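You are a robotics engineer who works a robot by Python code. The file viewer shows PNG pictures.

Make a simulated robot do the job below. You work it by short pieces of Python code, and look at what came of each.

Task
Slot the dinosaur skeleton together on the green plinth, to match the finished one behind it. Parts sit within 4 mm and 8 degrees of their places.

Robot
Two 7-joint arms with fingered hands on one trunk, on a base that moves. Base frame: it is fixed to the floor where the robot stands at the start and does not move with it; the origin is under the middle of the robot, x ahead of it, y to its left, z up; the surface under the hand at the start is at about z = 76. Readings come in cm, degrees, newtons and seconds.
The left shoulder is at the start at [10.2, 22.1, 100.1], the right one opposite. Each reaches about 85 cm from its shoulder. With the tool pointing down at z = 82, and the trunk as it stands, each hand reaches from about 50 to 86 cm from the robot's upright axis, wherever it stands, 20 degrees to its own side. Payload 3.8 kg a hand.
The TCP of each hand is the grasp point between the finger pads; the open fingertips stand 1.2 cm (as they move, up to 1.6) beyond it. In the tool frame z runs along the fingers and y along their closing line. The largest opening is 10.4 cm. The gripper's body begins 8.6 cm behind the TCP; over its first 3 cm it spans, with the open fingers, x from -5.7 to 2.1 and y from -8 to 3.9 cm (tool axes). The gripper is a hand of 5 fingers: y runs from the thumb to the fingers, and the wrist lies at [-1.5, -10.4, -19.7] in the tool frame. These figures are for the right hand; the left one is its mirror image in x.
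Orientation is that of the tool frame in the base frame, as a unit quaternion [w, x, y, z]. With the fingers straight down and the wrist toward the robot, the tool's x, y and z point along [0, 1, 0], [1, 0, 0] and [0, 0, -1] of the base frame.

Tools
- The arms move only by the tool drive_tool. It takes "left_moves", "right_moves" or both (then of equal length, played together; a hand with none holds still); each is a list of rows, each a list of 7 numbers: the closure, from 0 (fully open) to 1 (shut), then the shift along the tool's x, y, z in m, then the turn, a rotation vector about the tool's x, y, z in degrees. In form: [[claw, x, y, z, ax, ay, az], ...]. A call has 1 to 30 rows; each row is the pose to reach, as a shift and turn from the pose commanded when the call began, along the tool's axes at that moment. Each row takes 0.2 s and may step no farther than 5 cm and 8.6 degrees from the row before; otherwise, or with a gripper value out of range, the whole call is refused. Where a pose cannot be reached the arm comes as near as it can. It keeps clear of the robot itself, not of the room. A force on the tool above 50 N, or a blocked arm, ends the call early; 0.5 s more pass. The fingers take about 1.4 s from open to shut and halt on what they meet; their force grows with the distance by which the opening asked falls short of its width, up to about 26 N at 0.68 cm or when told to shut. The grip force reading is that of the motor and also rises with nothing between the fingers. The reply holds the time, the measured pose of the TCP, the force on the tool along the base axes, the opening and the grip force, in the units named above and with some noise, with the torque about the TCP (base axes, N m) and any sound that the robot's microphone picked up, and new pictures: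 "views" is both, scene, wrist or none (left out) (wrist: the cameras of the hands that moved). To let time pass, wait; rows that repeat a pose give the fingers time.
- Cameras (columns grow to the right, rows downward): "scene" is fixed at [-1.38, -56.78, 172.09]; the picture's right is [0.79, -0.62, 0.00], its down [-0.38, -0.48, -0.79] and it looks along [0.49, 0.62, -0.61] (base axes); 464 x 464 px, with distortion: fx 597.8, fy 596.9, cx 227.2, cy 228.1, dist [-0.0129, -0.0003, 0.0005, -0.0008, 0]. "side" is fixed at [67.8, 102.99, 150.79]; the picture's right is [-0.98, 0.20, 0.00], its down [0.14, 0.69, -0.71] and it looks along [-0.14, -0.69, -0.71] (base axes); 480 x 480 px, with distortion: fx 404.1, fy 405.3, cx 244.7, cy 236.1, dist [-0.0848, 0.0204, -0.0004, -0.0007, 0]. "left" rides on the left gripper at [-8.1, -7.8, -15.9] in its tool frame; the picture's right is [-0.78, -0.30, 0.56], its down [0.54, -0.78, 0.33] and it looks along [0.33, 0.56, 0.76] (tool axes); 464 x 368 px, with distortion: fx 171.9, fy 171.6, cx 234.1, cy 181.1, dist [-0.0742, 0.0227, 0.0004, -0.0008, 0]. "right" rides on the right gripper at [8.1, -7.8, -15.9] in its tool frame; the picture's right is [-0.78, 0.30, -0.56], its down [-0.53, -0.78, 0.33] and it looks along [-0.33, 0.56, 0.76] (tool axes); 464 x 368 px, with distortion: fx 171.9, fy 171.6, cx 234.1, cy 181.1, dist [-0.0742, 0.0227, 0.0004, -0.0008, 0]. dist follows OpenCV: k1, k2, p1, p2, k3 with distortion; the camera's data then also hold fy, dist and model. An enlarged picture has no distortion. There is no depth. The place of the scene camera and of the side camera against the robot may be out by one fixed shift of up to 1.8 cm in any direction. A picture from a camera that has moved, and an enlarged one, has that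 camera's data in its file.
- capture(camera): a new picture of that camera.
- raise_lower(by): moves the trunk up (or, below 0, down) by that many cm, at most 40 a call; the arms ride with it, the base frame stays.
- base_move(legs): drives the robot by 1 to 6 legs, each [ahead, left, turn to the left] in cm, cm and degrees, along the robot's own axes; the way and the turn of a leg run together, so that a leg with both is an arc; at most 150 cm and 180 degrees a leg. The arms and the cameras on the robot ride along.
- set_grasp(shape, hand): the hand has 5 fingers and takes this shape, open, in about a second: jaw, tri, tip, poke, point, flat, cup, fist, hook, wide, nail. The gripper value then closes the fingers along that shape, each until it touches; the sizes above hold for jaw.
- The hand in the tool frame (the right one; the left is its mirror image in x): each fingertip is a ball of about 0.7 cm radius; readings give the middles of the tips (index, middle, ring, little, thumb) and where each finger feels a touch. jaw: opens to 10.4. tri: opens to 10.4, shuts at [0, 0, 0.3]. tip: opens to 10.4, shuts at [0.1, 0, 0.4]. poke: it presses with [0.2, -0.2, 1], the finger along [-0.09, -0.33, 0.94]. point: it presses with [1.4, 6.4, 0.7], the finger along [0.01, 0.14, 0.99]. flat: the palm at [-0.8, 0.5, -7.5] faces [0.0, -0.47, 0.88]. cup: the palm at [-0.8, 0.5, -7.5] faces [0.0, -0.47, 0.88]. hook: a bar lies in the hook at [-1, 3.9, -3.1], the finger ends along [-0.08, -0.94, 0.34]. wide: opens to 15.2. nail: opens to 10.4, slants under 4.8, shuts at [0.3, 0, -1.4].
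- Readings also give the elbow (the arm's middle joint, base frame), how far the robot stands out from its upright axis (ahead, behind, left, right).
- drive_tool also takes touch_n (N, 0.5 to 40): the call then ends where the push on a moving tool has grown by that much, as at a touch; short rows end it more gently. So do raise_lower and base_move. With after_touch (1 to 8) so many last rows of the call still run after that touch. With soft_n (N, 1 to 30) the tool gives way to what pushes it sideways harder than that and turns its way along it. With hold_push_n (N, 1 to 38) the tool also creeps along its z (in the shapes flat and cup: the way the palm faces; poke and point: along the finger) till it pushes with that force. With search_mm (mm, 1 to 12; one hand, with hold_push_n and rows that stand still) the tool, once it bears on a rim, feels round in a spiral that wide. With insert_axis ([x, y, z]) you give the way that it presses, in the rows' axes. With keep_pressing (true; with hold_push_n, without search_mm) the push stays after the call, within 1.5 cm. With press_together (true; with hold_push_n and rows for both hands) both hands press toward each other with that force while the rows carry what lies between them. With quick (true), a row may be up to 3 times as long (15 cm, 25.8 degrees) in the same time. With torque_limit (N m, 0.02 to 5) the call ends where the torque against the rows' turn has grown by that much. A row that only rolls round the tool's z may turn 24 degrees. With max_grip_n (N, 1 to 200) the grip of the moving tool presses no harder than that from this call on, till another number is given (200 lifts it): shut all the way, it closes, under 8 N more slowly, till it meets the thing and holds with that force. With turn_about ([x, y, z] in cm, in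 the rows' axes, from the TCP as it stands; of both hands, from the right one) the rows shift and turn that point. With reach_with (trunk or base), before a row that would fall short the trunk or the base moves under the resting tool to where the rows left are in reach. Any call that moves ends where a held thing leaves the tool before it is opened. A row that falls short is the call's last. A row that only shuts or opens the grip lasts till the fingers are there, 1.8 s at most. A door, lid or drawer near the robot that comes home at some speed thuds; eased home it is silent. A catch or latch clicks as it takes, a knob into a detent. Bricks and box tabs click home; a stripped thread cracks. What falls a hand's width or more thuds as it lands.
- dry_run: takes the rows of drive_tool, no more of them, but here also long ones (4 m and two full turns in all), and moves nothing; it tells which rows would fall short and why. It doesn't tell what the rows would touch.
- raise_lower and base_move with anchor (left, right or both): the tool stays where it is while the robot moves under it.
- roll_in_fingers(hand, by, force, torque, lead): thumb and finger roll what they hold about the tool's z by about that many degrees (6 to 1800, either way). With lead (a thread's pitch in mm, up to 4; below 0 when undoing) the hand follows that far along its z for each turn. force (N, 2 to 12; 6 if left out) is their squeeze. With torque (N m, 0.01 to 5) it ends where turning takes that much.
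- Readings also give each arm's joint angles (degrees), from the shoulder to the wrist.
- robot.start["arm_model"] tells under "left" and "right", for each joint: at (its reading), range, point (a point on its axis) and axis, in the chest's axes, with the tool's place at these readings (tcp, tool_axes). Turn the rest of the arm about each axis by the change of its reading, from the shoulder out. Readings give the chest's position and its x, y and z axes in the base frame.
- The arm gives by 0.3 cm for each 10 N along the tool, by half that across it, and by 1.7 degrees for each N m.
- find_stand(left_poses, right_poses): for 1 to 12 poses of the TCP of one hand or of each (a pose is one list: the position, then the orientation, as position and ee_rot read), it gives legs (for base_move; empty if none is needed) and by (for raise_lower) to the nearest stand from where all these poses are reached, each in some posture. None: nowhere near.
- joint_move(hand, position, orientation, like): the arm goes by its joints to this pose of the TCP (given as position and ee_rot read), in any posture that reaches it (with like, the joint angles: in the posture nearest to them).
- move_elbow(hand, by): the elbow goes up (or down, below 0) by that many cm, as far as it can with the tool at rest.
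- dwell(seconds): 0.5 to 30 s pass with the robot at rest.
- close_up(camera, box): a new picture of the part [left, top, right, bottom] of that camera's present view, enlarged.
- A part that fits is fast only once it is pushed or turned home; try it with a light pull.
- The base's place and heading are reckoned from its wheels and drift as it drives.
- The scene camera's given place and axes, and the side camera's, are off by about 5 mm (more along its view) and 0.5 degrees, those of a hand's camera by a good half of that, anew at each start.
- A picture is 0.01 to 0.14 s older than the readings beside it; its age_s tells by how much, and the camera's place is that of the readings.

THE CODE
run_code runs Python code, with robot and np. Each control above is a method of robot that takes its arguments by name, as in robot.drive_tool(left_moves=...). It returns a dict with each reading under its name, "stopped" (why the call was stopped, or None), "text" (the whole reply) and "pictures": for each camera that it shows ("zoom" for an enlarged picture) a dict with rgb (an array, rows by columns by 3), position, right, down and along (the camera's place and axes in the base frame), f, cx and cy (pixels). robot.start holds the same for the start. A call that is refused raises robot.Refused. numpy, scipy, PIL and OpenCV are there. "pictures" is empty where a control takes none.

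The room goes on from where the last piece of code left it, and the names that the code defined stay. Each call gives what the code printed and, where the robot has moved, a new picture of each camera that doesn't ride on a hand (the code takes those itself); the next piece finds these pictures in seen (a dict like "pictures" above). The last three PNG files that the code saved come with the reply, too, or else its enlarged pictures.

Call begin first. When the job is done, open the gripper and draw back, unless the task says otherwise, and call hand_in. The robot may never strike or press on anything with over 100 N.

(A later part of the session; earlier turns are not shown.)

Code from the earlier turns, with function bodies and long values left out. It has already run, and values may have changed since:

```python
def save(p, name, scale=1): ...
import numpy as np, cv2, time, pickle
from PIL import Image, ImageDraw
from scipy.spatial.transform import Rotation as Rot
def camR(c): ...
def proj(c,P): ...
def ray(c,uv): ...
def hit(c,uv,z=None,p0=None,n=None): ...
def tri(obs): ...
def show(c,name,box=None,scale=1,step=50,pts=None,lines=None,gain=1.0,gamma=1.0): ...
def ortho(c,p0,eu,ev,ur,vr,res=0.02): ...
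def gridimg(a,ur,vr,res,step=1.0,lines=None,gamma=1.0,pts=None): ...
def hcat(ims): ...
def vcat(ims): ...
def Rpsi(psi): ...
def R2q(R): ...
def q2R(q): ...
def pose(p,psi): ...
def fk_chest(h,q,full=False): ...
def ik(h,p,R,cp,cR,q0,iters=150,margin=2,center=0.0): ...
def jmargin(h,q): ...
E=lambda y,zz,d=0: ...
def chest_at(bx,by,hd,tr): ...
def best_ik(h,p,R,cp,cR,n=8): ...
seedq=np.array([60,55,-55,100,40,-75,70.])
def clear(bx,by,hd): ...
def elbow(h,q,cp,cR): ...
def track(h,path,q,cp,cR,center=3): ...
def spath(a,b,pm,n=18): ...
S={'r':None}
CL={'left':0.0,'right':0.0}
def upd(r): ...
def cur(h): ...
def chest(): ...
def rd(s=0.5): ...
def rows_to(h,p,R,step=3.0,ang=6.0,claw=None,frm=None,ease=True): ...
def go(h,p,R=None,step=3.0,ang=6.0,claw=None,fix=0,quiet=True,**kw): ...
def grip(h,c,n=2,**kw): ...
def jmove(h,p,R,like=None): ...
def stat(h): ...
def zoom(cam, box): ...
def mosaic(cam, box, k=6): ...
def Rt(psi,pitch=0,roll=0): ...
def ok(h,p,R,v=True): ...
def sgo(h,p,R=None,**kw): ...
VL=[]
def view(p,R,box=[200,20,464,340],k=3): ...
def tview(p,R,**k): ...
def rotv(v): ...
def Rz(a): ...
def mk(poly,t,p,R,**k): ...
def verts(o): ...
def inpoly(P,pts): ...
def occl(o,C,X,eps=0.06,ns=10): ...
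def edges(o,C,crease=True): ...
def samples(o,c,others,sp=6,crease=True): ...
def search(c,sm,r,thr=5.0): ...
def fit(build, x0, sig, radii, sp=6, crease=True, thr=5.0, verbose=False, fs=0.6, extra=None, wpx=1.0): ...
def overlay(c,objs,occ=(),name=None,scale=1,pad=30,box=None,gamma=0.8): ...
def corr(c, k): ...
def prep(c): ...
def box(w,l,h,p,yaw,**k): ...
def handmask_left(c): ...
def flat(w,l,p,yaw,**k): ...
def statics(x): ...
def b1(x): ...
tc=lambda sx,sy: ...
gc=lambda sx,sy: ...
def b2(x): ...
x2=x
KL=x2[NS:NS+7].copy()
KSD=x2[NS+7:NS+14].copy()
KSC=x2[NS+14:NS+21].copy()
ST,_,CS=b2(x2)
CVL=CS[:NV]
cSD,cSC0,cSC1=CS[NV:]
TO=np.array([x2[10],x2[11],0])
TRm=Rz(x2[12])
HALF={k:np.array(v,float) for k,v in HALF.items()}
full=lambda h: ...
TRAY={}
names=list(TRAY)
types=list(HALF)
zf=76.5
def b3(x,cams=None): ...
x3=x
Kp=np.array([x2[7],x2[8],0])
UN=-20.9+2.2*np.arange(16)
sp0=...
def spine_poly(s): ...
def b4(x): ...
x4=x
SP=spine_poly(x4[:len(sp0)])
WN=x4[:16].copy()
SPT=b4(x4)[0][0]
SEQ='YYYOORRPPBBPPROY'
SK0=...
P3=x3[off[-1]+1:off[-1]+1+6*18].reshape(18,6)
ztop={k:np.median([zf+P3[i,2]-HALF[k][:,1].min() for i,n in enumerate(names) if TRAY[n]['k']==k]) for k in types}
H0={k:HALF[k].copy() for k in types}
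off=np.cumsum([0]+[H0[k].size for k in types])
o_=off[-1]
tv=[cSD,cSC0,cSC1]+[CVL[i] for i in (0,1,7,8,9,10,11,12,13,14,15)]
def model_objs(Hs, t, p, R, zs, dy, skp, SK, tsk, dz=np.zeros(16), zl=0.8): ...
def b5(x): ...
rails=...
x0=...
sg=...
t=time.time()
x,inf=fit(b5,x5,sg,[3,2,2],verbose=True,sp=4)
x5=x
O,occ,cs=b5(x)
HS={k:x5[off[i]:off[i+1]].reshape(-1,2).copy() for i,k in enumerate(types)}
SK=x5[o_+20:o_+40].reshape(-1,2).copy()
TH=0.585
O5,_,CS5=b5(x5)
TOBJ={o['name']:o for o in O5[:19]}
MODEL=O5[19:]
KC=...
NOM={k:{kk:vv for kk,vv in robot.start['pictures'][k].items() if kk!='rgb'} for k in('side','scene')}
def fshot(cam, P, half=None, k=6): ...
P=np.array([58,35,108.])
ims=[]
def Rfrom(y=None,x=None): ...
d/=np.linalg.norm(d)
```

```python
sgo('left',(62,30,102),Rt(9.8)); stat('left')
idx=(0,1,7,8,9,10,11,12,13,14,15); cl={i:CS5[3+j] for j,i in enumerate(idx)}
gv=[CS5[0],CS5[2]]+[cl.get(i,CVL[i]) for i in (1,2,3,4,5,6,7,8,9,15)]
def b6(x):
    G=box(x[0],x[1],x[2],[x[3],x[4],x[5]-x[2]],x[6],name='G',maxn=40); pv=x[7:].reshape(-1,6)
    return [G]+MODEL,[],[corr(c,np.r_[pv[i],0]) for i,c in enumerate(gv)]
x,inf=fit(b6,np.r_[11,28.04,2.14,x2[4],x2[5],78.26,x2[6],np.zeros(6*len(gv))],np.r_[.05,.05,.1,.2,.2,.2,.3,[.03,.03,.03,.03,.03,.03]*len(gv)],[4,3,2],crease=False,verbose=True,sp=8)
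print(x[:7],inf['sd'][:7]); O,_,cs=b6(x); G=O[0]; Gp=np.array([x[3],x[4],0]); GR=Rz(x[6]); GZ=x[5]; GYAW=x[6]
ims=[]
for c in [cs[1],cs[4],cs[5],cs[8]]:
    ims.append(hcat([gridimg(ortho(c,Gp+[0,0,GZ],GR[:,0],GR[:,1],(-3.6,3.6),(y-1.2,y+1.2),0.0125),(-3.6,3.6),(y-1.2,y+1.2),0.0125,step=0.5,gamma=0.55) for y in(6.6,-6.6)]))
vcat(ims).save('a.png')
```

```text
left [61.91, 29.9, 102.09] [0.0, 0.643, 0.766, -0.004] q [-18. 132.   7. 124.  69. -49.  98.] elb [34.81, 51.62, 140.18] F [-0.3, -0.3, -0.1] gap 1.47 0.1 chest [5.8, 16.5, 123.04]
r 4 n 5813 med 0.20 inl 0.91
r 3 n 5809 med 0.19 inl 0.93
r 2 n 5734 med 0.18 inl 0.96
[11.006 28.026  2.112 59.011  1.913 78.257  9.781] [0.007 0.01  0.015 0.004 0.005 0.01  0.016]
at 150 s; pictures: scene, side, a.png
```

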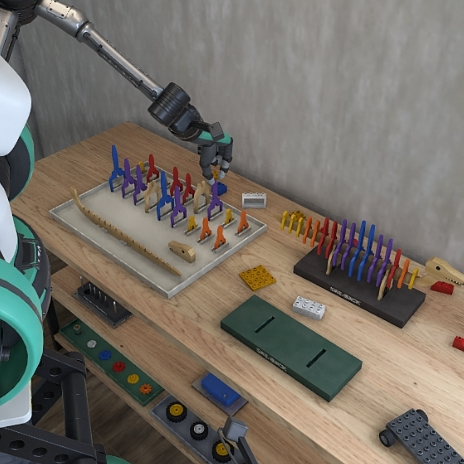

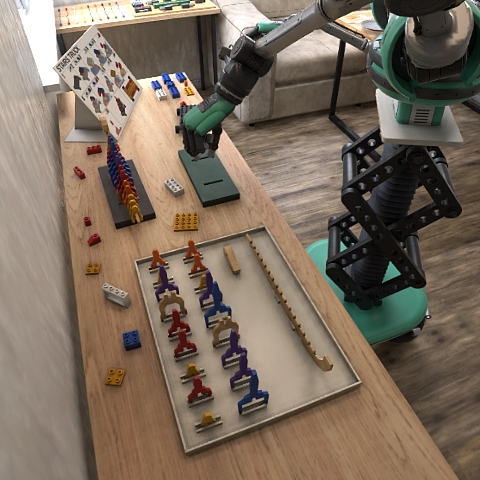

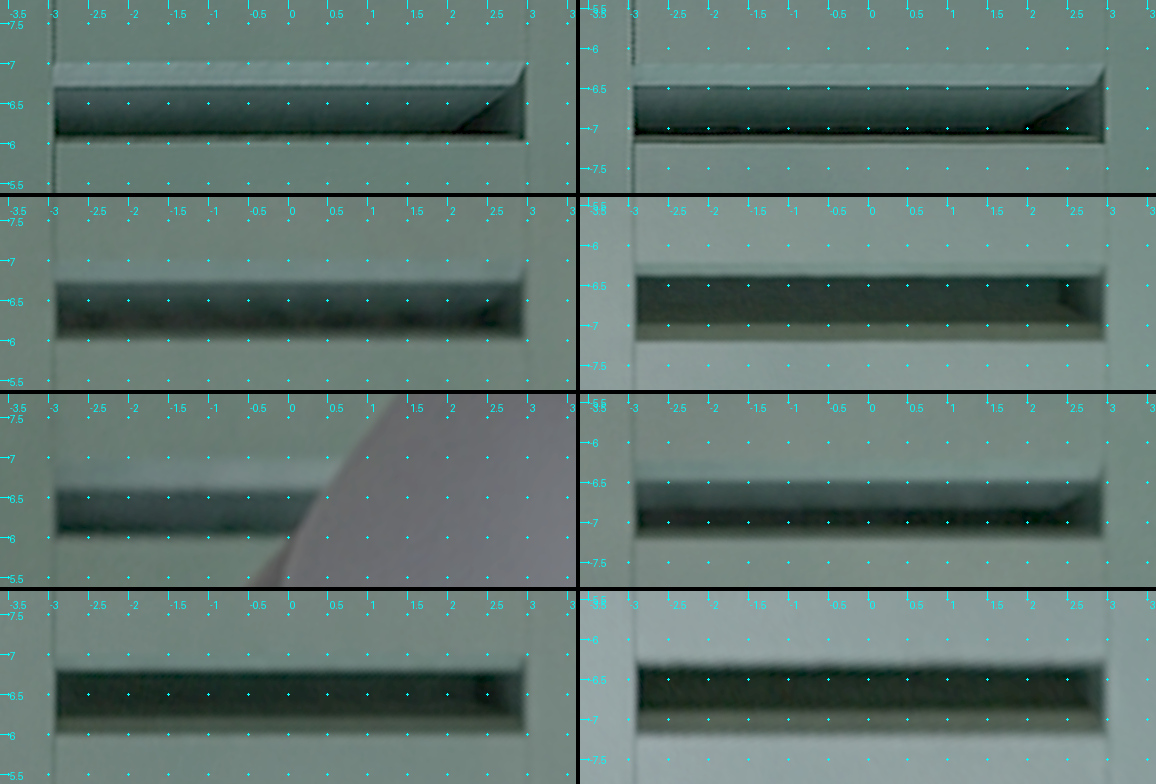

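```python
src=r'''
def camnom(h):
    p,R=cur(h); sx=-1 if h=='left' else 1; c=dict(CAM0[h]); M=CAMT[h]
    c['position']=p+R@M[0]; c['right'],c['down'],c['along']=(R@M[1].T).T; return c
def hshot(h,P,k=5,pad=4):
    uv=proj(corr(camnom(h),KC[h]),P); lo=uv.min(0)-pad; hi=uv.max(0)+pad
    c=prep(corr(mosaic(h,[lo[0],lo[1],hi[0],hi[1]],k=k),KC[h])); c['tips']=np.array(S['r'][h+'_fingertips']); return c
def handcaps(h='left'):
    # capsules (a,b,radius) of the hand in the tip shape, in the world
    p,R=cur(h); t=np.array(S['r'][h+'_fingertips']); s=1 if h=='left' else -1; ti,tt=t[0],t[4]
    C=[(ti,ti+[0,0.9,-1.6],0.95),(ti+[0,0.9,-1.6],(-0.5*s,2.8,-4),1.05),((-0.5*s,2.8,-4),(-0.7*s,3,-8),1.2),
       (tt,tt+[0,-0.9,-2.2],1.0),(tt+[0,-0.9,-2.2],(-0.2*s,-3.4,-5.3),1.25),((-0.5*s,-3.3,-6),(-0.8*s,-2.8,-9),1.9),
       (t[1],(1*s,0,-3.2),0.9),((1*s,0,-3.2),(1*s,2.8,-3.2),1.0),((1*s,2.8,-3.2),(1*s,3,-8.5),1.1),
       ((2.7*s,-0.4,-3.8),(2.7*s,2.6,-3.8),1.05),((2.7*s,2.6,-3.8),(2.7*s,2.8,-8.5),1.1),((4*s,-0.6,-5),(4.4*s,1.8,-4.8),1.05),((4.4*s,1.8,-4.8),(4.5*s,2,-8.5),1.1),(t[2],(2.7*s,-0.4,-3.8),0.9),(t[3],(4*s,-0.6,-5),0.9),
       ((0,1.5,-9),(0.5*s,-5,-12.5),2.5),((3*s,1,-9.5),(2.5*s,-5,-12.5),2.6),((1.5*s,-5,-13),(1.5*s,-10.4,-19.7),4)]
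    if S['r'][h+'_shape'] in('tri','jaw'):
        for j in ((1,) if S['r'][h+'_shape']=='tri' else (1,2,3)): C+=[(t[j],t[j]+[0,1.0,-1.6],0.95),(t[j]+[0,1.0,-1.6],(t[j][0],3.5,-5),1.1)]
    return [(p+R@np.array(a,float),p+R@np.array(b,float),r) for a,b,r in C]
def capmask(c,caps):
    C=c['position']
    def f(X,x):
        m=np.ones(len(X),bool); d=X-C; L=np.linalg.norm(d,axis=1); d=d/L[:,None]
        for a,b,r in caps:
            for s in np.linspace(0,1,max(2,int(np.linalg.norm(b-a)/0.6)+1)):
                q=a+(b-a)*s-C; t=d@q; m&=~((np.linalg.norm(q-d*t[:,None],axis=1)<r)&(t<L+0.3))
        return m
    c['maskf']=f; return c
def shots(P,cams=('left','scene','side'),PL=None):
    rd(0.5); caps=handcaps('left'); out=[]
    for k in cams:
        c=hshot(k,P if PL is None else PL) if k in('left','right') else fshot(k,P)
        out.append(capmask(c,caps))
    return out
def boxpts(objs,m=0.0):
    V=np.vstack([verts(o) for o in objs]); return V if m==0 else np.vstack([V+m*e for e in np.r_[np.eye(3),-np.eye(3)]])
def moved(o,d):
    # d: shift and turn (deg) in the part's own axes, about its point 'piv'
    pv=np.array(o.get('piv',(0,0,0)),float); R=o['R']@rotv(d[3:6]); return dict(o,p=o['p']+o['R']@(d[:3]+pv)-R@pv,R=R)
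def locate(cs,mov,sigm,anch,occ=(),radii=(8,5,3,2),vs=None,crease=True,verbose=False,sp=4):
    n=len(mov)
    def b(x): return [moved(o,x[6*i:6*i+6]) for i,o in enumerate(mov)]+list(anch),list(occ),[corr(c,np.r_[x[6*(n+i):6*(n+i)+6],0]) for i,c in enumerate(cs)]
    VS={'left':[.07,.07,.07,.1,.1,.1],'right':[.15,.15,.15,.25,.25,.25],'scene':[.02,.02,.02,.01,.01,.01],'side':[.02,.02,.02,.01,.01,.01]}
    if vs: VS.update(vs)
    sg=np.r_[list(sigm)*n if len(sigm)==6 else list(sigm),np.concatenate([VS[c['cam']] for c in cs])]
    x,inf=fit(b,np.zeros(len(sg)),sg,radii,sp=sp,crease=crease,verbose=verbose)
    O,_,C=b(x); out=dict(objs=O[:n],all=O,occ=list(occ),cams=C,x=x,inf=inf,sd=inf['sd'][:6*n] if inf else None)
    for c0,c1 in zip(cs,C):
        if c0['cam'] in('left','right'):
            D=camR(c1).T@camR(c0); p,R=c0['hand']; out[c0['cam']]=(c1['position']+D@(p-c0['position']),D@R); out[c0['cam']+'_read']=(p,R)
    out['q']=' '.join('%s:%s'%(c['cam'],[(sum(a[3] for a in inf['per'] if a[0]==i and s(a[1])),sum(a[2] for a in inf['per'] if a[0]==i and s(a[1]))) for s in((lambda j:j<n),(lambda j:j>=n))]) for i,c in enumerate(C)) if inf else 'none'
    return out
def sheet(L,name='a.png',H=420,tips=False,objs=None):
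    ims=[]
    for c in L['cams']:
        h,w=c['rgb'].shape[:2]; s=min(H/h,1.5*H/w); im=overlay(c,objs or L['all'],L['occ'],scale=s,box=[0,0,w,h])
        if tips:
            p,R=L.get('left',cur('left')); d=ImageDraw.Draw(im)
            for t in np.array(S['r']['left_fingertips'])[[0,4]]:
                X=p+R@t; u=(proj(c,X)[0]+.5)*s; a=np.linspace(0,6.283,25)[:,None]; v=X-c['position']; v/=np.linalg.norm(v); e1=np.cross(v,[0.3,0.1,1]); e1/=np.linalg.norm(e1); e2=np.cross(v,e1)
                for u in (proj(c,X+0.7*(np.cos(a)*e1+np.sin(a)*e2))+.5)*s: d.point(tuple(u),fill=(255,0,255))
        ims.append(im)
    hcat(ims).save(name)
def claw_for(gap): return float(np.clip(1-gap/10.0,0,1))
'''
open('lib6.py','w').write(src); exec(src)
CAM0={};CAMT={}
for h in('left','right'):
    c=robot.capture(camera=h)['pictures'][h]; rd(); p,R=cur(h); CAM0[h]={k:v for k,v in c.items() if k!='rgb'}; CAMT[h]=(R.T@(c['position']-p),camR(c)@R); print(CAMT[h][0])
AO=Gp+GR@[0.025,-0.078,0]+[0,0,GZ]
r=upd(robot.move_elbow(hand='left',by=-15)); stat('left')
YAW=9.78; o=TOBJ['f5']; PC=np.array([-0.05,-0.03,0.33]); R=Rt(YAW)
pin=o['p']+[0,0,0.8]
grip('left',0.64)
sgo('left',pin-R@PC+[0,0,14],R); sgo('left',pin-R@PC+[0,0,2.2],R,step=2,fix=1); stat('left')
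near=lambda o,d=12:[q for q in TOBJ.values() if q is not o and np.linalg.norm(q['p'][:2]-o['p'][:2])<d and q['name'] not in('spine',)]
cs=shots(np.vstack([boxpts([o]),cur('left')[0]+[[2,0,2],[-2,0,2]]]))
L=locate(cs,[o],[.01,.01,.01,.1,.1,.1],near(o),rails,verbose=True); print(L['q'],L['left'][0]-L['left_read'][0],S['r']['left_fingertips'])
sheet(L,tips=True,H=500)
```

```text
[ -7.898  -7.862 -16.026]
[  8.179  -7.896 -15.927]
left [61.96, 29.9, 102.12] [-0.001, 0.643, 0.765, -0.003] q [-53. 103.  54. 124.  57. -76.  83.] elb [35.58, 58.24, 125.9] F [-0.1, 0.4, 0.7] gap 1.47 0.1 chest [5.74, 16.41, 122.85]
left [72.82, 51.87, 87.0] [-0.003, 0.645, 0.764, -0.002] q [-56. 104.  24.  83.  64. -28.  62.] elb [35.59, 58.4, 125.12] F [-0.4, -0.5, -0.4] gap 3.52 0.1 chest [5.65, 16.47, 123.37]
r 8 n 1841 med 0.23 inl 0.80
r 5 n 1988 med 0.20 inl 0.89
r 3 n 1964 med 0.19 inl 0.92
r 2 n 1938 med 0.18 inl 0.94
left:[(183, 246), (165, 191)] scene:[(150, 176), (727, 801)] side:[(176, 199), (428, 480)] [-0.078  0.198 -0.024] [[0.0, 2.5, 0.38], [1.01, -0.3, -4.67], [2.5, -0.73, -5.61], [3.56, -0.83, -6.17], [0.06, -2.63, 0.32]]
at 164 s; pictures: scene, side, a.png
```

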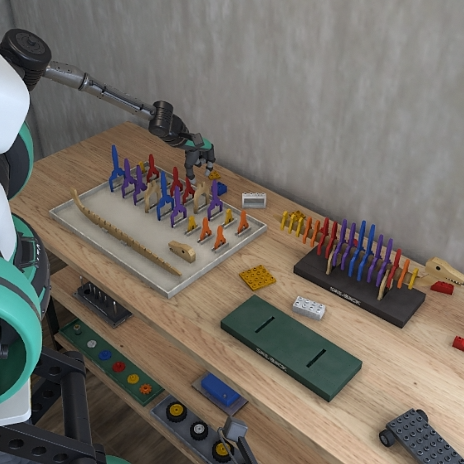

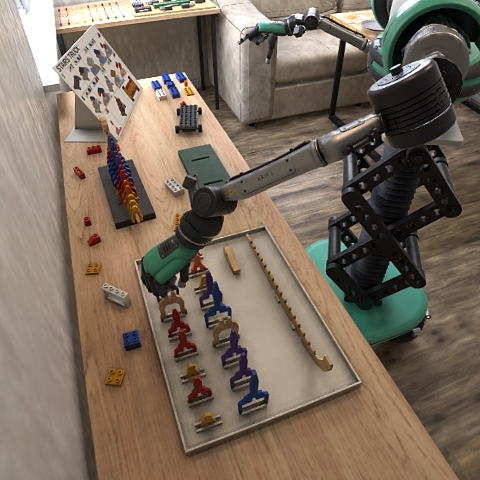

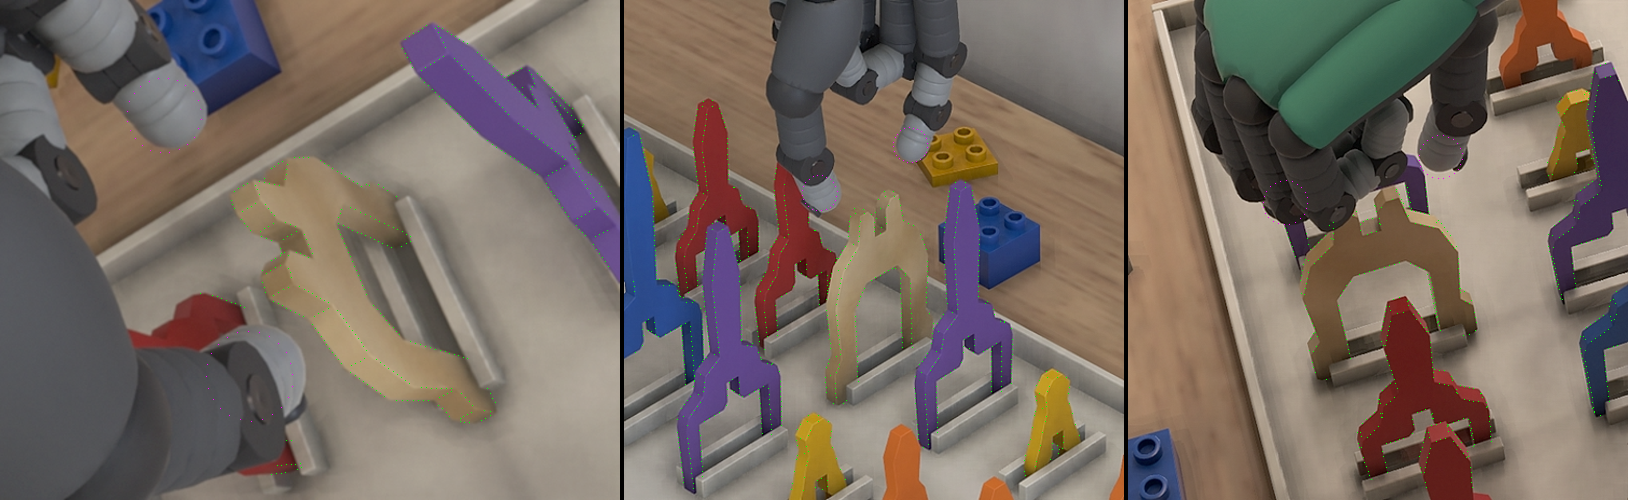

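```python
src=r'''
def tipfit(L,which=(0,4),rad=0.72,free_r=False,t0=None):
    p,R=L.get('left',cur('left')); T=np.array(S['r']['left_fingertips'],float); out=[]; info=[]
    caps=handcaps('left')
    for j in which:
        c0=p+R@(T[j] if t0 is None else t0[j]); c=c0.copy(); sy=1 if j<4 else -1; ax=R@np.array([0,-sy*0.45,0.89]); nail=R@np.array([0,sy*0.89,0.45]); rr=rad
        for r in (0.25,0.15,0.1,0.06):
            A=[];b=[];W=[]; cnt=[]
            for cam in L['cams']:
                v=c-cam['position']; D=np.linalg.norm(v); v/=D; e1=np.cross(v,[0.3,0.1,1]); e1/=np.linalg.norm(e1); e2=np.cross(v,e1); a=np.linspace(0,6.283,73)[:-1,None]
                U=np.cos(a)*e1+np.sin(a)*e2; m=(U@ax>-0.15)&(U@nail<0.55); U=U[m]; X=c+rr*U; x=proj(cam,X); H,Wd=cam['rgb'].shape[:2]
                m=(x[:,0]>12)&(x[:,1]>12)&(x[:,0]<Wd-13)&(x[:,1]<H-13)
                own={0:(0,),4:(3,),1:(18,)}.get(j,()); m&=capmask(dict(position=cam['position']),[k for i,k in enumerate(caps) if i not in own])['maskf'](X,x) if len(X) else m
                for o in L['all']: m&=~occl(o,cam['position'],X)
                if m.sum()<4: cnt.append(0); continue
                U,X,x=U[m],X[m],x[m]; n=proj(cam,X+0.01*U)-x; sc=np.linalg.norm(n,axis=1)/0.01; n/=np.linalg.norm(n,axis=1,keepdims=True)
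                sm=search(cam,dict(x=x,n=n,t=np.c_[n[:,1],-n[:,0]]),max(2,int(r*sc.mean())),thr=6); g=sm['good']; cnt.append(int(g.sum()))
                A.append(np.c_[U,np.ones(len(U))][g]); b.append((sm['e']/sc)[g]); W.append(np.minimum(sm['g'][g]/20,1))
            if not A: break
            A=np.vstack(A); b=np.concatenate(b); W=np.concatenate(W); d=np.zeros(4); Pm=np.diag([1/.15**2]*3+[1/.05**2 if free_r else 1e8])
            for it in range(10):
                w=W/(1+((A@d-b)/max(0.02,r*0.7**it))**2)/0.04**2; d=np.linalg.solve(A.T@(A*w[:,None])+Pm,A.T@(w*b)-Pm@np.r_[c-c0,rr-rad])
            c=c+d[:3]; rr+=d[3]; inl=int((np.abs(A@d-b)<0.03).sum())
        out.append(c); info.append((cnt,inl,round(rr,3)))
    return np.array(out),info
'''
open('lib7.py','w').write(src); exec(src)
tp,info=tipfit(L,free_r=True); p,R=L['left']; print((tp-p)@R,info)
print('in leg axes',(tp-pin)@o['R'])
ims=[]
for c in L['cams']:
    for X in tp:
        u=proj(c,X)[0]; v=X-c['position']; D=np.linalg.norm(v); v/=D; e1=np.cross(v,[0.3,0.1,1]); e1/=np.linalg.norm(e1); e2=np.cross(v,e1); a=np.linspace(0,6.283,25)[:,None]; w=1.5*c['f']/D
        im=show(c,None,[u[0]-w,u[1]-w,u[0]+w,u[1]+w],scale=110/w,step=0,pts=proj(c,X+0.72*(np.cos(a)*e1+np.sin(a)*e2))); ims.append(im)
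hcat(ims).save('a.png')
```

```text
[[-0.205  2.406  0.246]
 [-0.183 -2.708  0.165]] [([40, 35, 0], 75, np.float64(0.68)), ([22, 24, 26], 70, np.float64(0.763))]
in leg axes [[ 2.382  0.113  2.146]
 [-2.732  0.147  2.262]]
at 164 s; pictures: a.png
```

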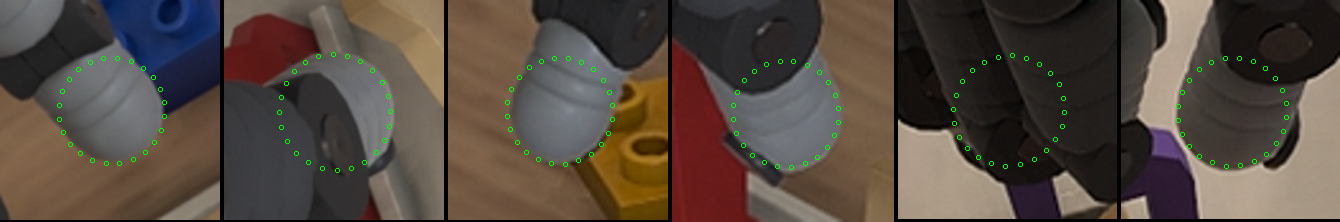

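```python
src=r'''
PC=np.array([-0.19,-0.11,0.22])
def repose(p,R,seed=None,h='left'):
    cp,cR=chest(); q,e=ik(h,p,R,cp,cR,seedq if seed is None else seed,iters=80,center=8); q0=np.array(S['r'][h+'_joint angles'])
    Pp=np.array([cp+cR@fk_chest(h,q0+(q-q0)*s)[0] for s in np.linspace(0,1,15)])
    assert e<0.05 and Pp[:,2].min()>min(cur(h)[0][2],p[2])-4 and Pp[:,2].min()>97,(e,Pp[:,2].min())
    return jmove(h,p,R,like=q)
def nudge(d,dR=None,h='left',n=2,**kw):
    # relative move given in world axes, added to the commanded pose
    p,R=cur(h); rv=np.zeros(3) if dR is None else np.degrees(Rot.from_matrix(R.T@dR@R).as_rotvec()); dp=R.T@np.asarray(d,float)/100
    st=kw.pop('step',1.0); k=int(max(1,np.ceil(np.linalg.norm(d)/st),np.ceil(np.linalg.norm(rv)/4)))
    rows=[[float(CL[h])]+[float(a) for a in dp*i/k]+[float(a) for a in rv*i/k] for i in range(1,k+1)]; rows+=rows[-1:]*(n-1)
    return upd(robot.drive_tool(**{h+'_moves':rows[:30]},**kw))
def near(o,d=12): return [q for q in TOBJ.values() if q is not o and np.linalg.norm(q['p'][:2]-o['p'][:2])<d and q['name']!='spine']
def look_pick(o,pin,pic=None,cams=('left','scene','side')):
    p,R=cur('left'); V=boxpts([o]); V=V[np.linalg.norm(V-pin,axis=1)<11]
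    cs=shots(np.vstack([V,p+R@[0,3.6,0.8],p+R@[0,-3.6,0.8],p+R@[0,3.6,-1],p+R@[0,-3.6,-1]]),cams)
    L=locate(cs,[o],[.03,.03,.01,.3,.1,.3],near(o),rails); tp,info=tipfit(L,free_r=True); p,R=L['left']
    pin2=L['objs'][0]['p']+L['objs'][0]['R']@(o['R'].T@(pin-o['p']))
    tt=(tp-p)@R; mid=tt.mean(0)+[0,0.04,0]; L['tips']=tt; L['pc']=mid
    use=PC+np.clip(mid-PC,-0.15,0.15)*(0.6 if min(i[1] for i in info)>35 else 0); L['err']=pin2-(p+R@use)
    print('pick',o['name'],L['q'],'part d',L['x'][:6],'\n tips',tt.ravel(),[i[1] for i in info],'hand-read',p-L['left_read'][0],'err',L['err']@o['R'])
    if pic: sheet(L,pic,H=330)
    return L
'''
open('lib8.py','w').write(src); exec(src)
R=Rt(YAW); sgo('left',pin-R@PC+[0,0,22],R)
repose(pin-R@PC+[0,0,22],R); stat('left')
sgo('left',pin-R@PC+[0,0,8],R); sgo('left',pin-R@PC+[0,0,2.0],R,step=2,fix=1); stat('left')
L=look_pick(o,pin)
r=nudge(L['err'],touch_n=3); print(r['stopped']); stat('left')
L=look_pick(o,pin,'a.png')
```

```text
left [72.9, 51.97, 106.63] [0.001, 0.644, 0.765, 0.0] q [-26.  90.  35.  91.  69. -65.  36.] elb [31.12, 61.4, 123.49] F [0.0, -0.2, -0.2] gap 3.52 0.1 chest [5.76, 16.44, 123.08]
left [72.86, 51.96, 86.82] [-0.005, 0.644, 0.765, 0.0] q [-53. 105.  20.  83.  64. -27.  62.] elb [36.07, 58.07, 125.01] F [0.6, 0.4, 0.9] gap 3.52 0.0 chest [5.76, 16.43, 123.08]
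pick f5 left:[(192, 249), (160, 182)] scene:[(154, 176), (732, 823)] side:[(164, 187), (362, 405)] part d [ 0.002 -0.004  0.     0.036  0.021  0.091] 
 tips [ 0.01   2.515  0.281  0.06  -2.564  0.225] [75, 64] hand-read [-0.131 -0.02   0.006] err [ 0.082 -0.124 -2.009]
None
left [72.94, 51.89, 84.75] [-0.005, 0.644, 0.765, 0.0] q [-59. 110.  19.  80.  62. -22.  69.] elb [37.53, 56.73, 125.41] F [0.6, -0.2, -0.4] gap 3.52 0.1 chest [5.56, 16.46, 123.29]
pick f5 left:[(186, 239), (170, 188)] scene:[(150, 167), (731, 817)] side:[(109, 117), (381, 434)] part d [ 0.     0.003  0.002 -0.053  0.021  0.012] 
 tips [ 0.01   2.46   0.28   0.02  -2.68   0.159] [74, 58] hand-read [ 0.009  0.055 -0.023] err [-0.09  -0.051  0.06 ]
at 180 s; pictures: scene, side, a.png
```

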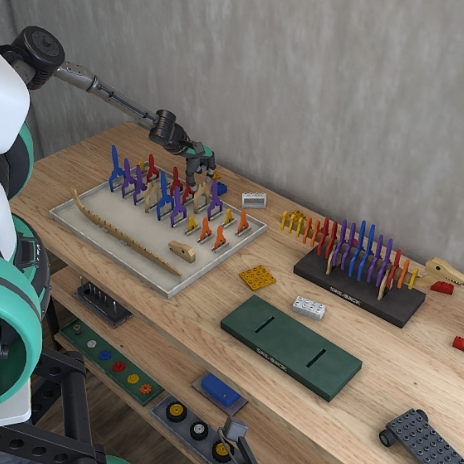

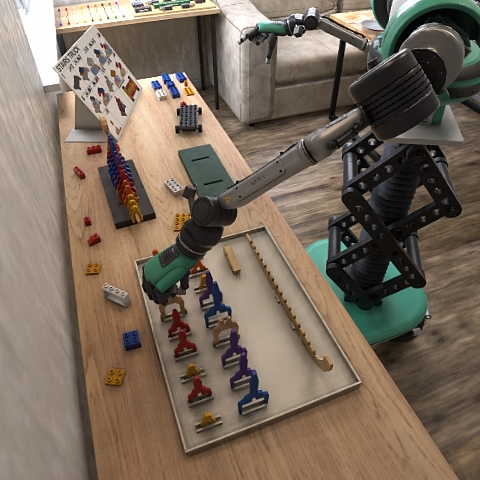

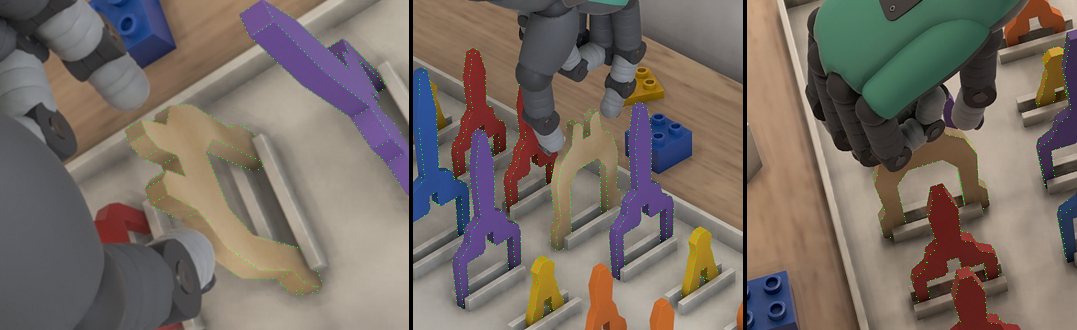

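```python
src=open('lib8.py').read().replace("use=PC+np.clip(mid-PC,-0.15,0.15)*(0.6 if min(i[1] for i in info)>35 else 0)","use=PC+np.clip(mid-PC,-0.3,0.3)*(1 if min(i[1] for i in info)>25 else 0)").replace("PC=np.array([-0.19,-0.11,0.22])","PC=np.array([-0.06,-0.05,0.22])")
open('lib8.py','w').write(src); exec(src)
p,R=L['left']; e=pin-(p+R@L['pc']); print(e@o['R'])
r=nudge(e); L=look_pick(o,pin)
if np.abs(L['err'][:2]).max()>0.06: nudge(L['err']); L=look_pick(o,pin)
r=grip('left',1.0,n=3,max_grip_n=6); print(r['text'])
L=look_pick(o,pin,'a.png')
```

```text
[-0.107 -0.17   0.057]
pick f5 left:[(185, 241), (167, 190)] scene:[(151, 169), (717, 800)] side:[(113, 122), (380, 433)] part d [ 0.001  0.003  0.002 -0.047  0.028 -0.033] 
 tips [-0.047  2.423  0.339 -0.028 -2.72   0.214] [74, 58] hand-read [ 0.032  0.065 -0.004] err [-0.023 -0.071 -0.031]
pick f5 left:[(195, 246), (176, 200)] scene:[(151, 169), (729, 818)] side:[(113, 122), (384, 433)] part d [ 0.002  0.002  0.001 -0.036  0.031  0.009] 
 tips [-0.305  2.432  0.349 -0.247 -2.657  0.237] [70, 42] hand-read [-0.112  0.187 -0.02 ] err [ 0.04   0.005 -0.008]
time_s: 188.7
left_position: [72.92, 51.84, 84.88]
left_ee_rot: [-0.005, 0.644, 0.765, 0.0]
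left_contact_force: [0.0, 0.7, 0.5]
left_mean force: [0.1, 0.04, 0.12]
left_moment: [-0.04, -0.01, -0.02]
left_finger_gap: 1.93
left_finger_force: 6.0
left_shape: tip
left_fingertips: [[0.04, 1.62, 0.35], [0.9, -0.32, -5.65], [2.43, -0.6, -6.29], [3.57, -0.69, -6.93], [-0.05, -1.81, 0.35]]
left_touch: [[0.02, 1.13, 0.54], -, -, -, [0.0, -1.13, 0.4]]
left_joint angles: [-59.0, 109.8, 19.0, 80.9, 61.8, -22.5, 69.9]
left_elbow: [37.6, 56.68, 125.32]
right_position: [36.05, -38.03, 97.98]
right_ee_rot: [0.219, 0.815, 0.52, 0.137]
right_contact_force: [0.4, -0.3, 0.1]
right_mean force: [0.19, -0.16, 0.01]
right_moment: [0.0, 0.0, 0.02]
right_finger_gap: 9.77
right_finger_force: 0.1
right_shape: tip
right_fingertips: [[-0.01, 5.82, 0.22], [-0.97, -0.43, -4.63], [-2.5, -0.68, -5.53], [-3.65, -0.84, -6.19], [0.01, -5.99, 0.13]]
right_joint angles: [-17.5, 33.4, 24.6, 125.8, 33.9, -44.7, 7.5]
right_elbow: [-10.72, -19.12, 100.11]
left joints allow a turn about the tool's z of: [10.0, -60.0]
trunk travel left (down, up): [-30.2, 15.5]
robot x, y, heading: [7.01, 15.76, -21.6]
stands out: [53.4, 38.3, 64.1, 45.8]
chest position: [5.57, 16.46, 123.28]
chest axes: [[0.9276, -0.3683, -0.0622], [0.369, 0.9294, 0.0], [0.0579, -0.0229, 0.9981]]
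pick f5 left:[(159, 217), (182, 211)] scene:[(139, 156), (733, 820)] side:[(112, 119), (381, 433)] part d [-0.065  0.013  0.006  0.04   0.122 -0.22 ] 
 tips [-0.254  1.532  0.307 -0.139 -1.769  0.298] [32, 40] hand-read [-0.116  0.187 -0.024] err [-0.015 -0.065  0.01 ]
at 190 s; pictures: scene, side, a.png
```

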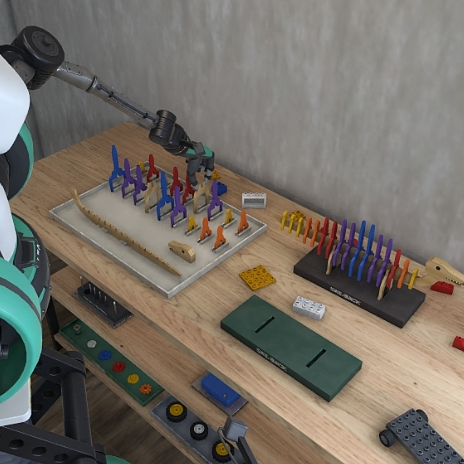

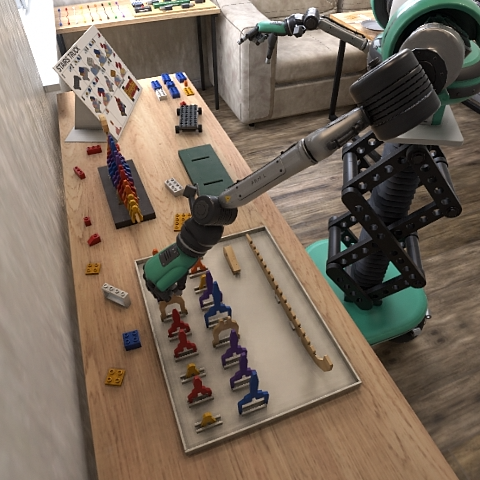

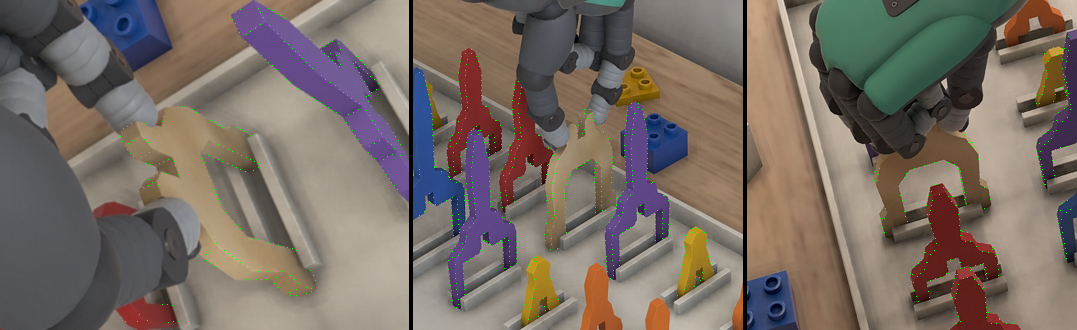

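```python
M0=None
for c in VL[:10]:
    p,R=c['hand']; M=camR(c)@R
    if M0 is None: M0=M
    print(R.T@(c['position']-p), np.degrees(Rot.from_matrix(M.T@M0).as_rotvec()))
for i in range(4):
    rd(); c=zoom('left',[200,150,280,230]); p,R=c['hand']; M=camR(c)@R; print('now',R.T@(c['position']-p), np.degrees(Rot.from_matrix(M.T@M0).as_rotvec()),c['position'],c['along'],c['f'],c['cx'],c['cy'])
print(L['x'].reshape(-1,6))
```

```text
[ -8.017  -7.674 -15.989] [0. 0. 0.]
[ -7.974  -8.021 -15.904] [-0.3   -0.191  0.085]
[ -8.084  -7.895 -15.947] [-0.299  0.083 -0.109]
[ -8.107  -7.905 -15.883] [-0.135 -0.017  0.237]
[ -8.034  -7.966 -16.082] [-0.139  0.051 -0.024]
[ -8.166  -7.897 -16.101] [-0.26  -0.092 -0.082]
[ -8.111  -7.997 -15.97 ] [-0.294  0.059  0.207]
[ -7.934  -7.786 -16.137] [-0.262  0.021  0.136]
[ -8.159  -7.748 -15.894] [-0.206 -0.089  0.043]
[ -7.899  -7.883 -15.908] [-0.24  -0.016 -0.054]
now [ -8.256  -7.875 -15.933] [-0.281 -0.027  0.009] [ 66.69  42.26 100.8 ] [ 0.485  0.429 -0.762] 793.6 204.0 144.8
now [ -8.256  -7.875 -15.933] [-0.28  -0.026  0.012] [ 66.69  42.26 100.8 ] [ 0.485  0.429 -0.762] 793.6 204.0 144.8
now [ -8.256  -7.875 -15.933] [-0.283 -0.025  0.01 ] [ 66.69  42.26 100.8 ] [ 0.485  0.429 -0.762] 793.6 204.0 144.8
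now [ -8.256  -7.875 -15.933] [-0.282 -0.026  0.01 ] [ 66.69  42.26 100.8 ] [ 0.485  0.429 -0.762] 793.6 204.0 144.8
[[-0.065  0.013  0.006  0.04   0.122 -0.22 ]
 [-0.105  0.181  0.041 -0.001 -0.056 -0.048]
 [ 0.002  0.005  0.003 -0.004  0.001 -0.003]
 [ 0.001  0.003 -0.004  0.     0.     0.001]]
at 195 s; pictures: scene, side, 371_zoom.png, 373_zoom.png, 375_zoom.png
```

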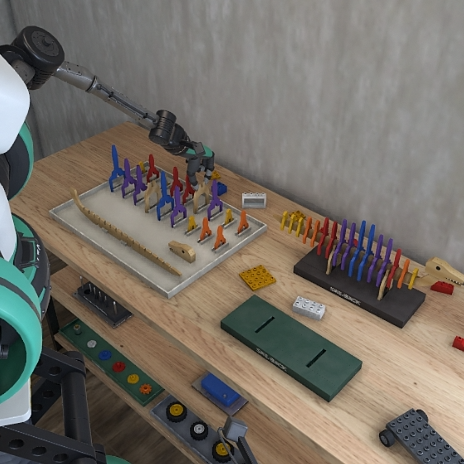

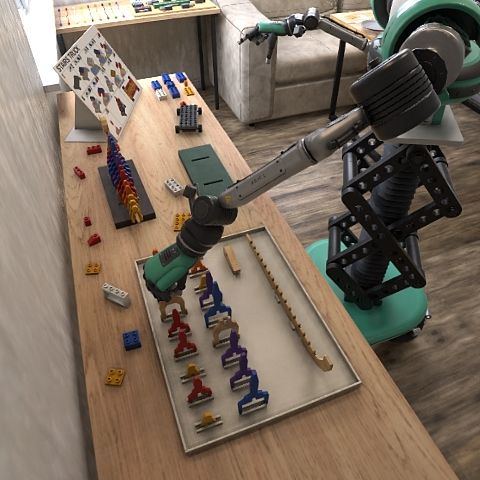

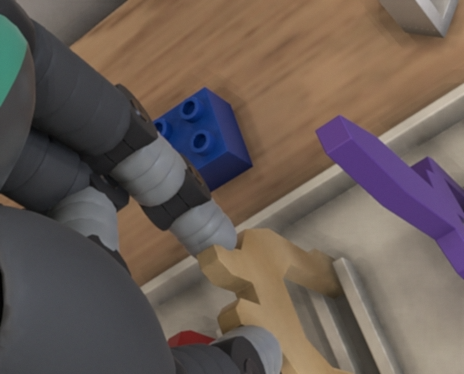

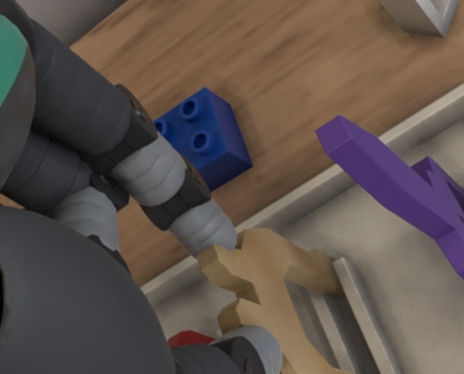

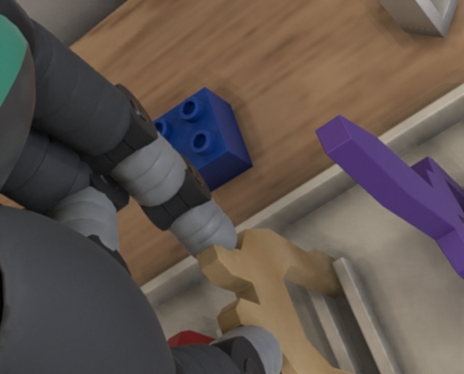

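```python
Ms=[camR(c)@c['hand'][1] for c in VL]; CAMT['left']=(np.mean([c['hand'][1].T@(c['position']-c['hand'][0]) for c in VL],0),Rot.from_matrix(np.array(Ms)).mean().as_matrix()); print(CAMT['left'][0])
src=open('lib6.py').read().replace("D=camR(c1).T@camR(c0); p,R=c0['hand']; out[c0['cam']]=(c1['position']+D@(p-c0['position']),D@R); out[c0['cam']+'_read']=(p,R)",
 "h=c0['cam']; M=CAMT[h]; m=corr(dict(position=M[0],right=M[1][0],down=M[1][1],along=M[1][2],f=1),KC[h]); R=camR(c1).T@camR(m); out[h]=(c1['position']-R@m['position'],R); out[h+'_read']=c0['hand']")
src=src.replace("'left':[.07,.07,.07,.1,.1,.1]","'left':[.1,.1,.1,.1,.1,.1]")
src+=r'''
HELD={}
def sethold(o,hand):
    p,R=hand; HELD.clear(); HELD.update(o=o,p=R.T@(o['p']-p),R=R.T@o['R'])
def heldobj(hand=None):
    p,R=cur('left') if hand is None else hand; return dict(HELD['o'],p=p+R@HELD['p'],R=R@HELD['R'])
def hand_for(p,Rm):
    R=Rm@HELD['R'].T; return np.asarray(p)-R@HELD['p'],R
def rel(o,tgt):
    # pose error of o in the target's axes: shift of its origin, turn in degrees
    return np.r_[(o['p']-tgt['p'])@tgt['R'],np.degrees(Rot.from_matrix(tgt['R'].T@o['R']).as_rotvec())]
def look_held(tgt,anch,extra=None,pic=None,sig=(.15,.15,.15,3,1.5,3),cams=('left','scene','side'),radii=(12,8,5,3,2),occ=(),H=330,say=True):
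    o=heldobj(); P=boxpts([o],0.5)
    if extra is not None: P=np.vstack([P,extra])
    cs=shots(P,cams); o=heldobj(); L=locate(cs,[o],sig,anch,occ,radii=radii)
    o2=L['objs'][0]; sethold(o2,L['left']); L['e']=rel(o2,tgt)
    if say: print(' held',L['q'],'e',L['e'],'gap',S['r']['left_finger_gap'])
    if pic: sheet(L,pic,H=H)
    return L
'''
open('lib6.py','w').write(src); exec(src)
o=dict(L['objs'][0],piv=(0,0,0.8),maxn=30); sethold(o,cur('left')); HELD['p']=HELD['p']*0+ (PC-HELD['R']@np.array([0,0,0.8])); print(HELD['p'])
r=nudge([0,0,1.5],step=0.5); stat('left')
p,R=cur('left'); sgo('left',[p[0],p[1],99.5],R,step=2.5); stat('left')
GS=[flat(5.89,0.99,AO+GR@[0,y,0.002],GYAW,name='S') for y in(6.6,-6.6)]
LEGT=[mk(full(HS['L']),TH,AO+GR@[0,y,5.88],GR,name='leg%d'%i,k='L',maxn=20) for i,y in enumerate((6.6,-6.6))]
tgt=LEGT[1]; p,R=hand_for(tgt['p']+[0,0,2.4],tgt['R'])
sgo('left',[p[0],p[1],99.5],R); sgo('left',p,R,step=2.5); stat('left')
gpts=lambda y0,y1:np.array([AO+GR@[a,b,0] for a in(-6,6) for b in(y0,y1)])
L=look_held(tgt,[G],gpts(-14.5,-3),'a.png',H=450)
```

```text
[ -8.03   -7.89  -15.988]
[-0.066 -0.047  1.02 ]
left [72.89, 51.62, 86.45] [-0.005, 0.644, 0.765, 0.0] q [-55. 108.  18.  82.  64. -25.  66.] elb [36.49, 57.51, 126.2] F [0.2, 0.1, -0.4] gap 1.9 6.4 chest [5.58, 16.46, 123.28]
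left [72.84, 51.75, 99.32] [-0.004, 0.645, 0.765, 0.001] q [-20.  92.  16.  91.  67. -53.  42.] elb [31.34, 61.52, 123.57] F [-0.5, 0.1, 0.3] gap 1.89 5.5 chest [5.56, 16.46, 123.28]
left hand would fall short: row 10, 11, 12 (row 10: joint 1, 2 at its end (1 is at the shoulder); short by 4.8 cm and 0.0 degrees; another posture of the arm reaches the last pose; with reach_with the robot looks for a place from which the rows are in reach)
Traceback (most recent call last):
  File "code36", line 33, in <module>
    sgo('left',[p[0],p[1],99.5],R); sgo('left',p,R,step=2.5); stat('left')
    ~~~^^^^^^^^^^^^^^^^^^^^^^^^^^^
  File "code17", line 9, in sgo
    if not ok(h,p,R): raise RuntimeError('not reachable')
                      ^^^^^^^^^^^^^^^^^^^^^^^^^^^^^^^^^^^
RuntimeError: not reachable
at 200 s; pictures: scene, side
```

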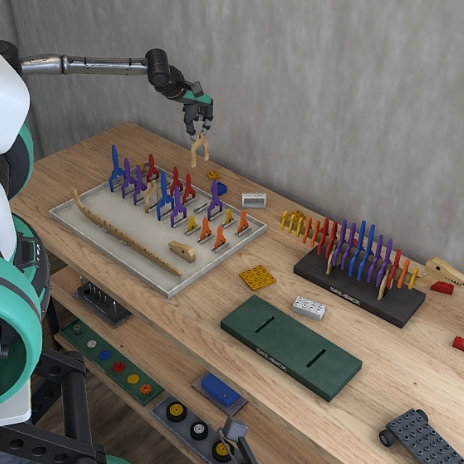

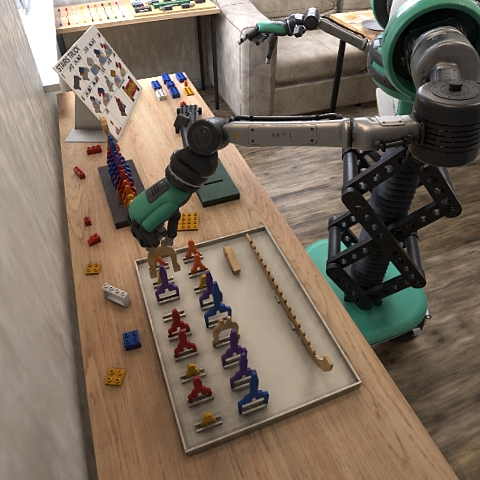

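```python
def sweep(q0,q1,h='left'):
    cp,cR=chest(); T=[fk_chest(h,q0+(q1-q0)*s) for s in np.linspace(0,1,21)]; P=np.array([cp+cR@t[0] for t in T])
    return P.min(0),P.max(0),max(np.degrees(np.arccos(-(cR@t[1])[2,2])) for t in T)
cp,cR=chest(); q0=np.array(S['r']['left_joint angles'])
for P in [(72.8,51.7,105),(66,36,105),(62,25,104)]:
    for seed in [seedq,[50,50,-50,110,35,-90,75]]:
        q,e=ik('left',P,Rt(YAW),cp,cR,seed,iters=80,center=0); print(P,np.round(q),round(e,3),np.round(elbow('left',q,cp,cR)),sweep(q0,q))
```

```text
(72.8, 51.7, 105) [ 55.  90. -48.  91.  68. -62.  38.] 0.0 [ 31.  62. 123.] (array([72.734, 51.7  , 99.43 ]), array([ 72.8  ,  52.266, 105.   ]), np.float64(0.41557083001658396))
(72.8, 51.7, 105) [ 42.  90. -35.  91.  68. -62.  38.] 0.009 [ 31.  62. 123.] (array([72.746, 51.697, 99.43 ]), array([ 72.794,  52.179, 104.997]), np.float64(0.40946668211500475))
(66, 36, 105) [ 57.  83. -49. 116.  55. -80.  64.] 0.0 [ 34.  60. 121.] (array([66.  , 36.  , 99.43]), array([ 72.746,  51.76 , 105.   ]), np.float64(3.201455338552084))
(66, 36, 105) [ 46.  81. -36. 116.  54. -81.  63.] 0.004 [ 34.  60. 120.] (array([65.997, 36.   , 99.43 ]), array([ 72.746,  51.76 , 104.998]), np.float64(3.1359836748138608))
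(62, 25, 104) [ 61.  65. -53. 121.  46. -96.  76.] 0.001 [ 39.  54. 117.] (array([61.999, 25.   , 96.851]), array([ 72.746,  51.76 , 104.001]), np.float64(8.973665180472885))
(62, 25, 104) [ 53.  62. -43. 121.  42. -99.  73.] 0.0 [ 39.  54. 115.] (array([62.   , 25.   , 96.552]), array([ 72.746,  51.76 , 104.   ]), np.float64(8.670822269575565))
at 200 s; pictures: none, as the robot has not moved
```

```python
HUB=np.array([66,36,105.]); QH=np.array([57,80,-49,116,53,-82,65.])
def hub():
    q0=np.array(S['r']['left_joint angles']); lo,hi,tl=sweep(q0,QH)
    assert lo[2]>min(cur('left')[0][2],100)-1.5 and tl<25,(lo,hi,tl)
    r=jmove('left',HUB,Rt(YAW),like=QH); return r
hub(); stat('left')
p,R=hand_for(tgt['p']+[0,0,2.4],tgt['R'])
sgo('left',[p[0],p[1],97],R); sgo('left',p,R,step=2.5); stat('left')
gpts=lambda y0,y1:np.array([AO+GR@[a,b,0] for a in(-6,6) for b in(y0,y1)])
L=look_held(tgt,[G],gpts(-14.5,-3),'a.png',H=450)
```

```text
Traceback (most recent call last):
  File "code38", line 7, in <module>
    hub(); stat('left')
    ~~~^^
  File "code38", line 6, in hub
    r=jmove('left',HUB,Rt(YAW),like=QH); return r
Refused: it found no way there; nothing moved
at 202 s; pictures: scene, side
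```

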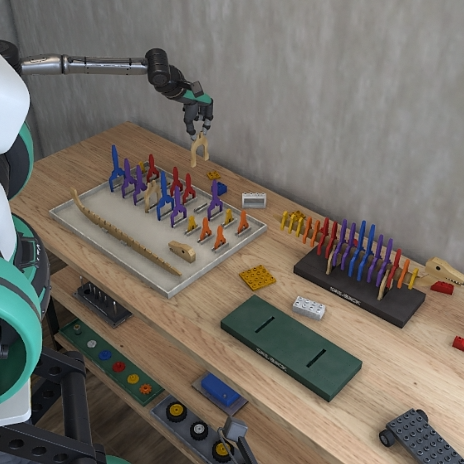

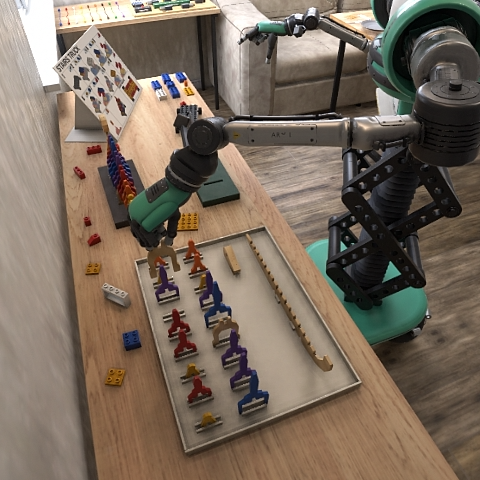

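```python
r=upd(robot.move_elbow(hand='left',by=-12)); print(r['stopped']); stat('left')
p,R=hand_for(tgt['p']+[0,0,2.4],tgt['R'])
print(ok('left',[p[0],p[1],99],R))
```

```text
None
left [72.88, 51.76, 99.36] [-0.004, 0.644, 0.765, 0.0] q [-20.  91.  16.  91.  67. -54.  42.] elb [31.25, 61.45, 123.16] F [0.2, -0.3, -0.4] gap 1.89 6.0 chest [5.79, 16.41, 123.14]
left hand would fall short: row 10, 11, 12 (row 10: joint 1, 2 at its end (1 is at the shoulder); short by 4.8 cm and 0.0 degrees; another posture of the arm reaches the last pose; with reach_with the robot looks for a place from which the rows are in reach)
False
at 205 s; pictures: scene, side
```

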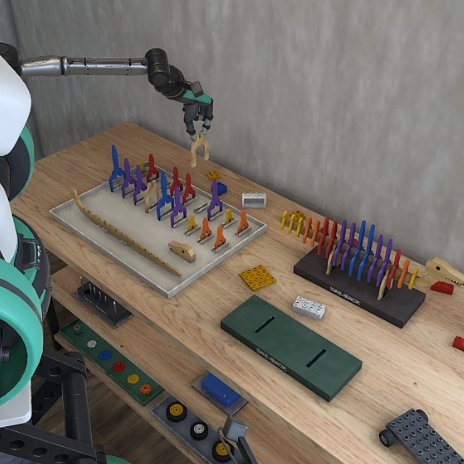

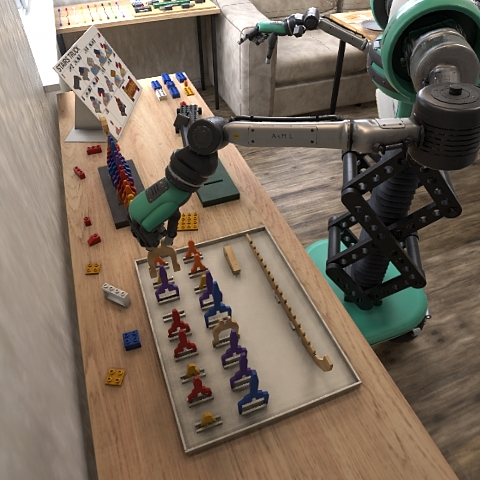

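```python
sgo('left',(72,50,109),Rt(YAW)); stat('left')
cp,cR=chest(); done=False
for P in [(66,36,109),(68,28,109),(64,20,109),(70,15,109)]:
    for seed in [seedq,[50,50,-50,110,35,-90,75]]:
        q,e=ik('left',P,Rt(YAW),cp,cR,seed,iters=80,center=0); sw=sweep(np.array(S['r']['left_joint angles']),q); print(P,np.round(q),round(e,3),sw)
        if e>0.05 or sw[0][2]<102: continue
        try: r=jmove('left',P,Rt(YAW),like=q); done=True; break
        except robot.Refused as ex: print(ex)
    if done: break
stat('left')
```

```text
left [71.97, 49.81, 109.0] [0.001, 0.644, 0.765, 0.001] q [-10.  90.  23.  95.  69. -69.  39.] elb [31.36, 61.43, 123.59] F [0.3, -0.1, -0.5] gap 1.89 6.0 chest [5.78, 16.4, 123.14]
(66, 36, 109) [ 62.  82. -46. 115.  59. -85.  61.] 0.001 (array([ 65.999,  36.   , 107.854]), array([ 71.979,  49.859, 109.099]), np.float64(2.495375974796224))
left [66.09, 36.02, 109.0] [0.0, 0.643, 0.766, 0.002] q [ 60.  81. -44. 115.  58. -86.  61.] elb [34.24, 59.36, 121.05] F [0.2, -0.6, 0.0] gap 1.89 6.3 chest [5.78, 16.41, 123.18]
at 212 s; pictures: scene, side
```

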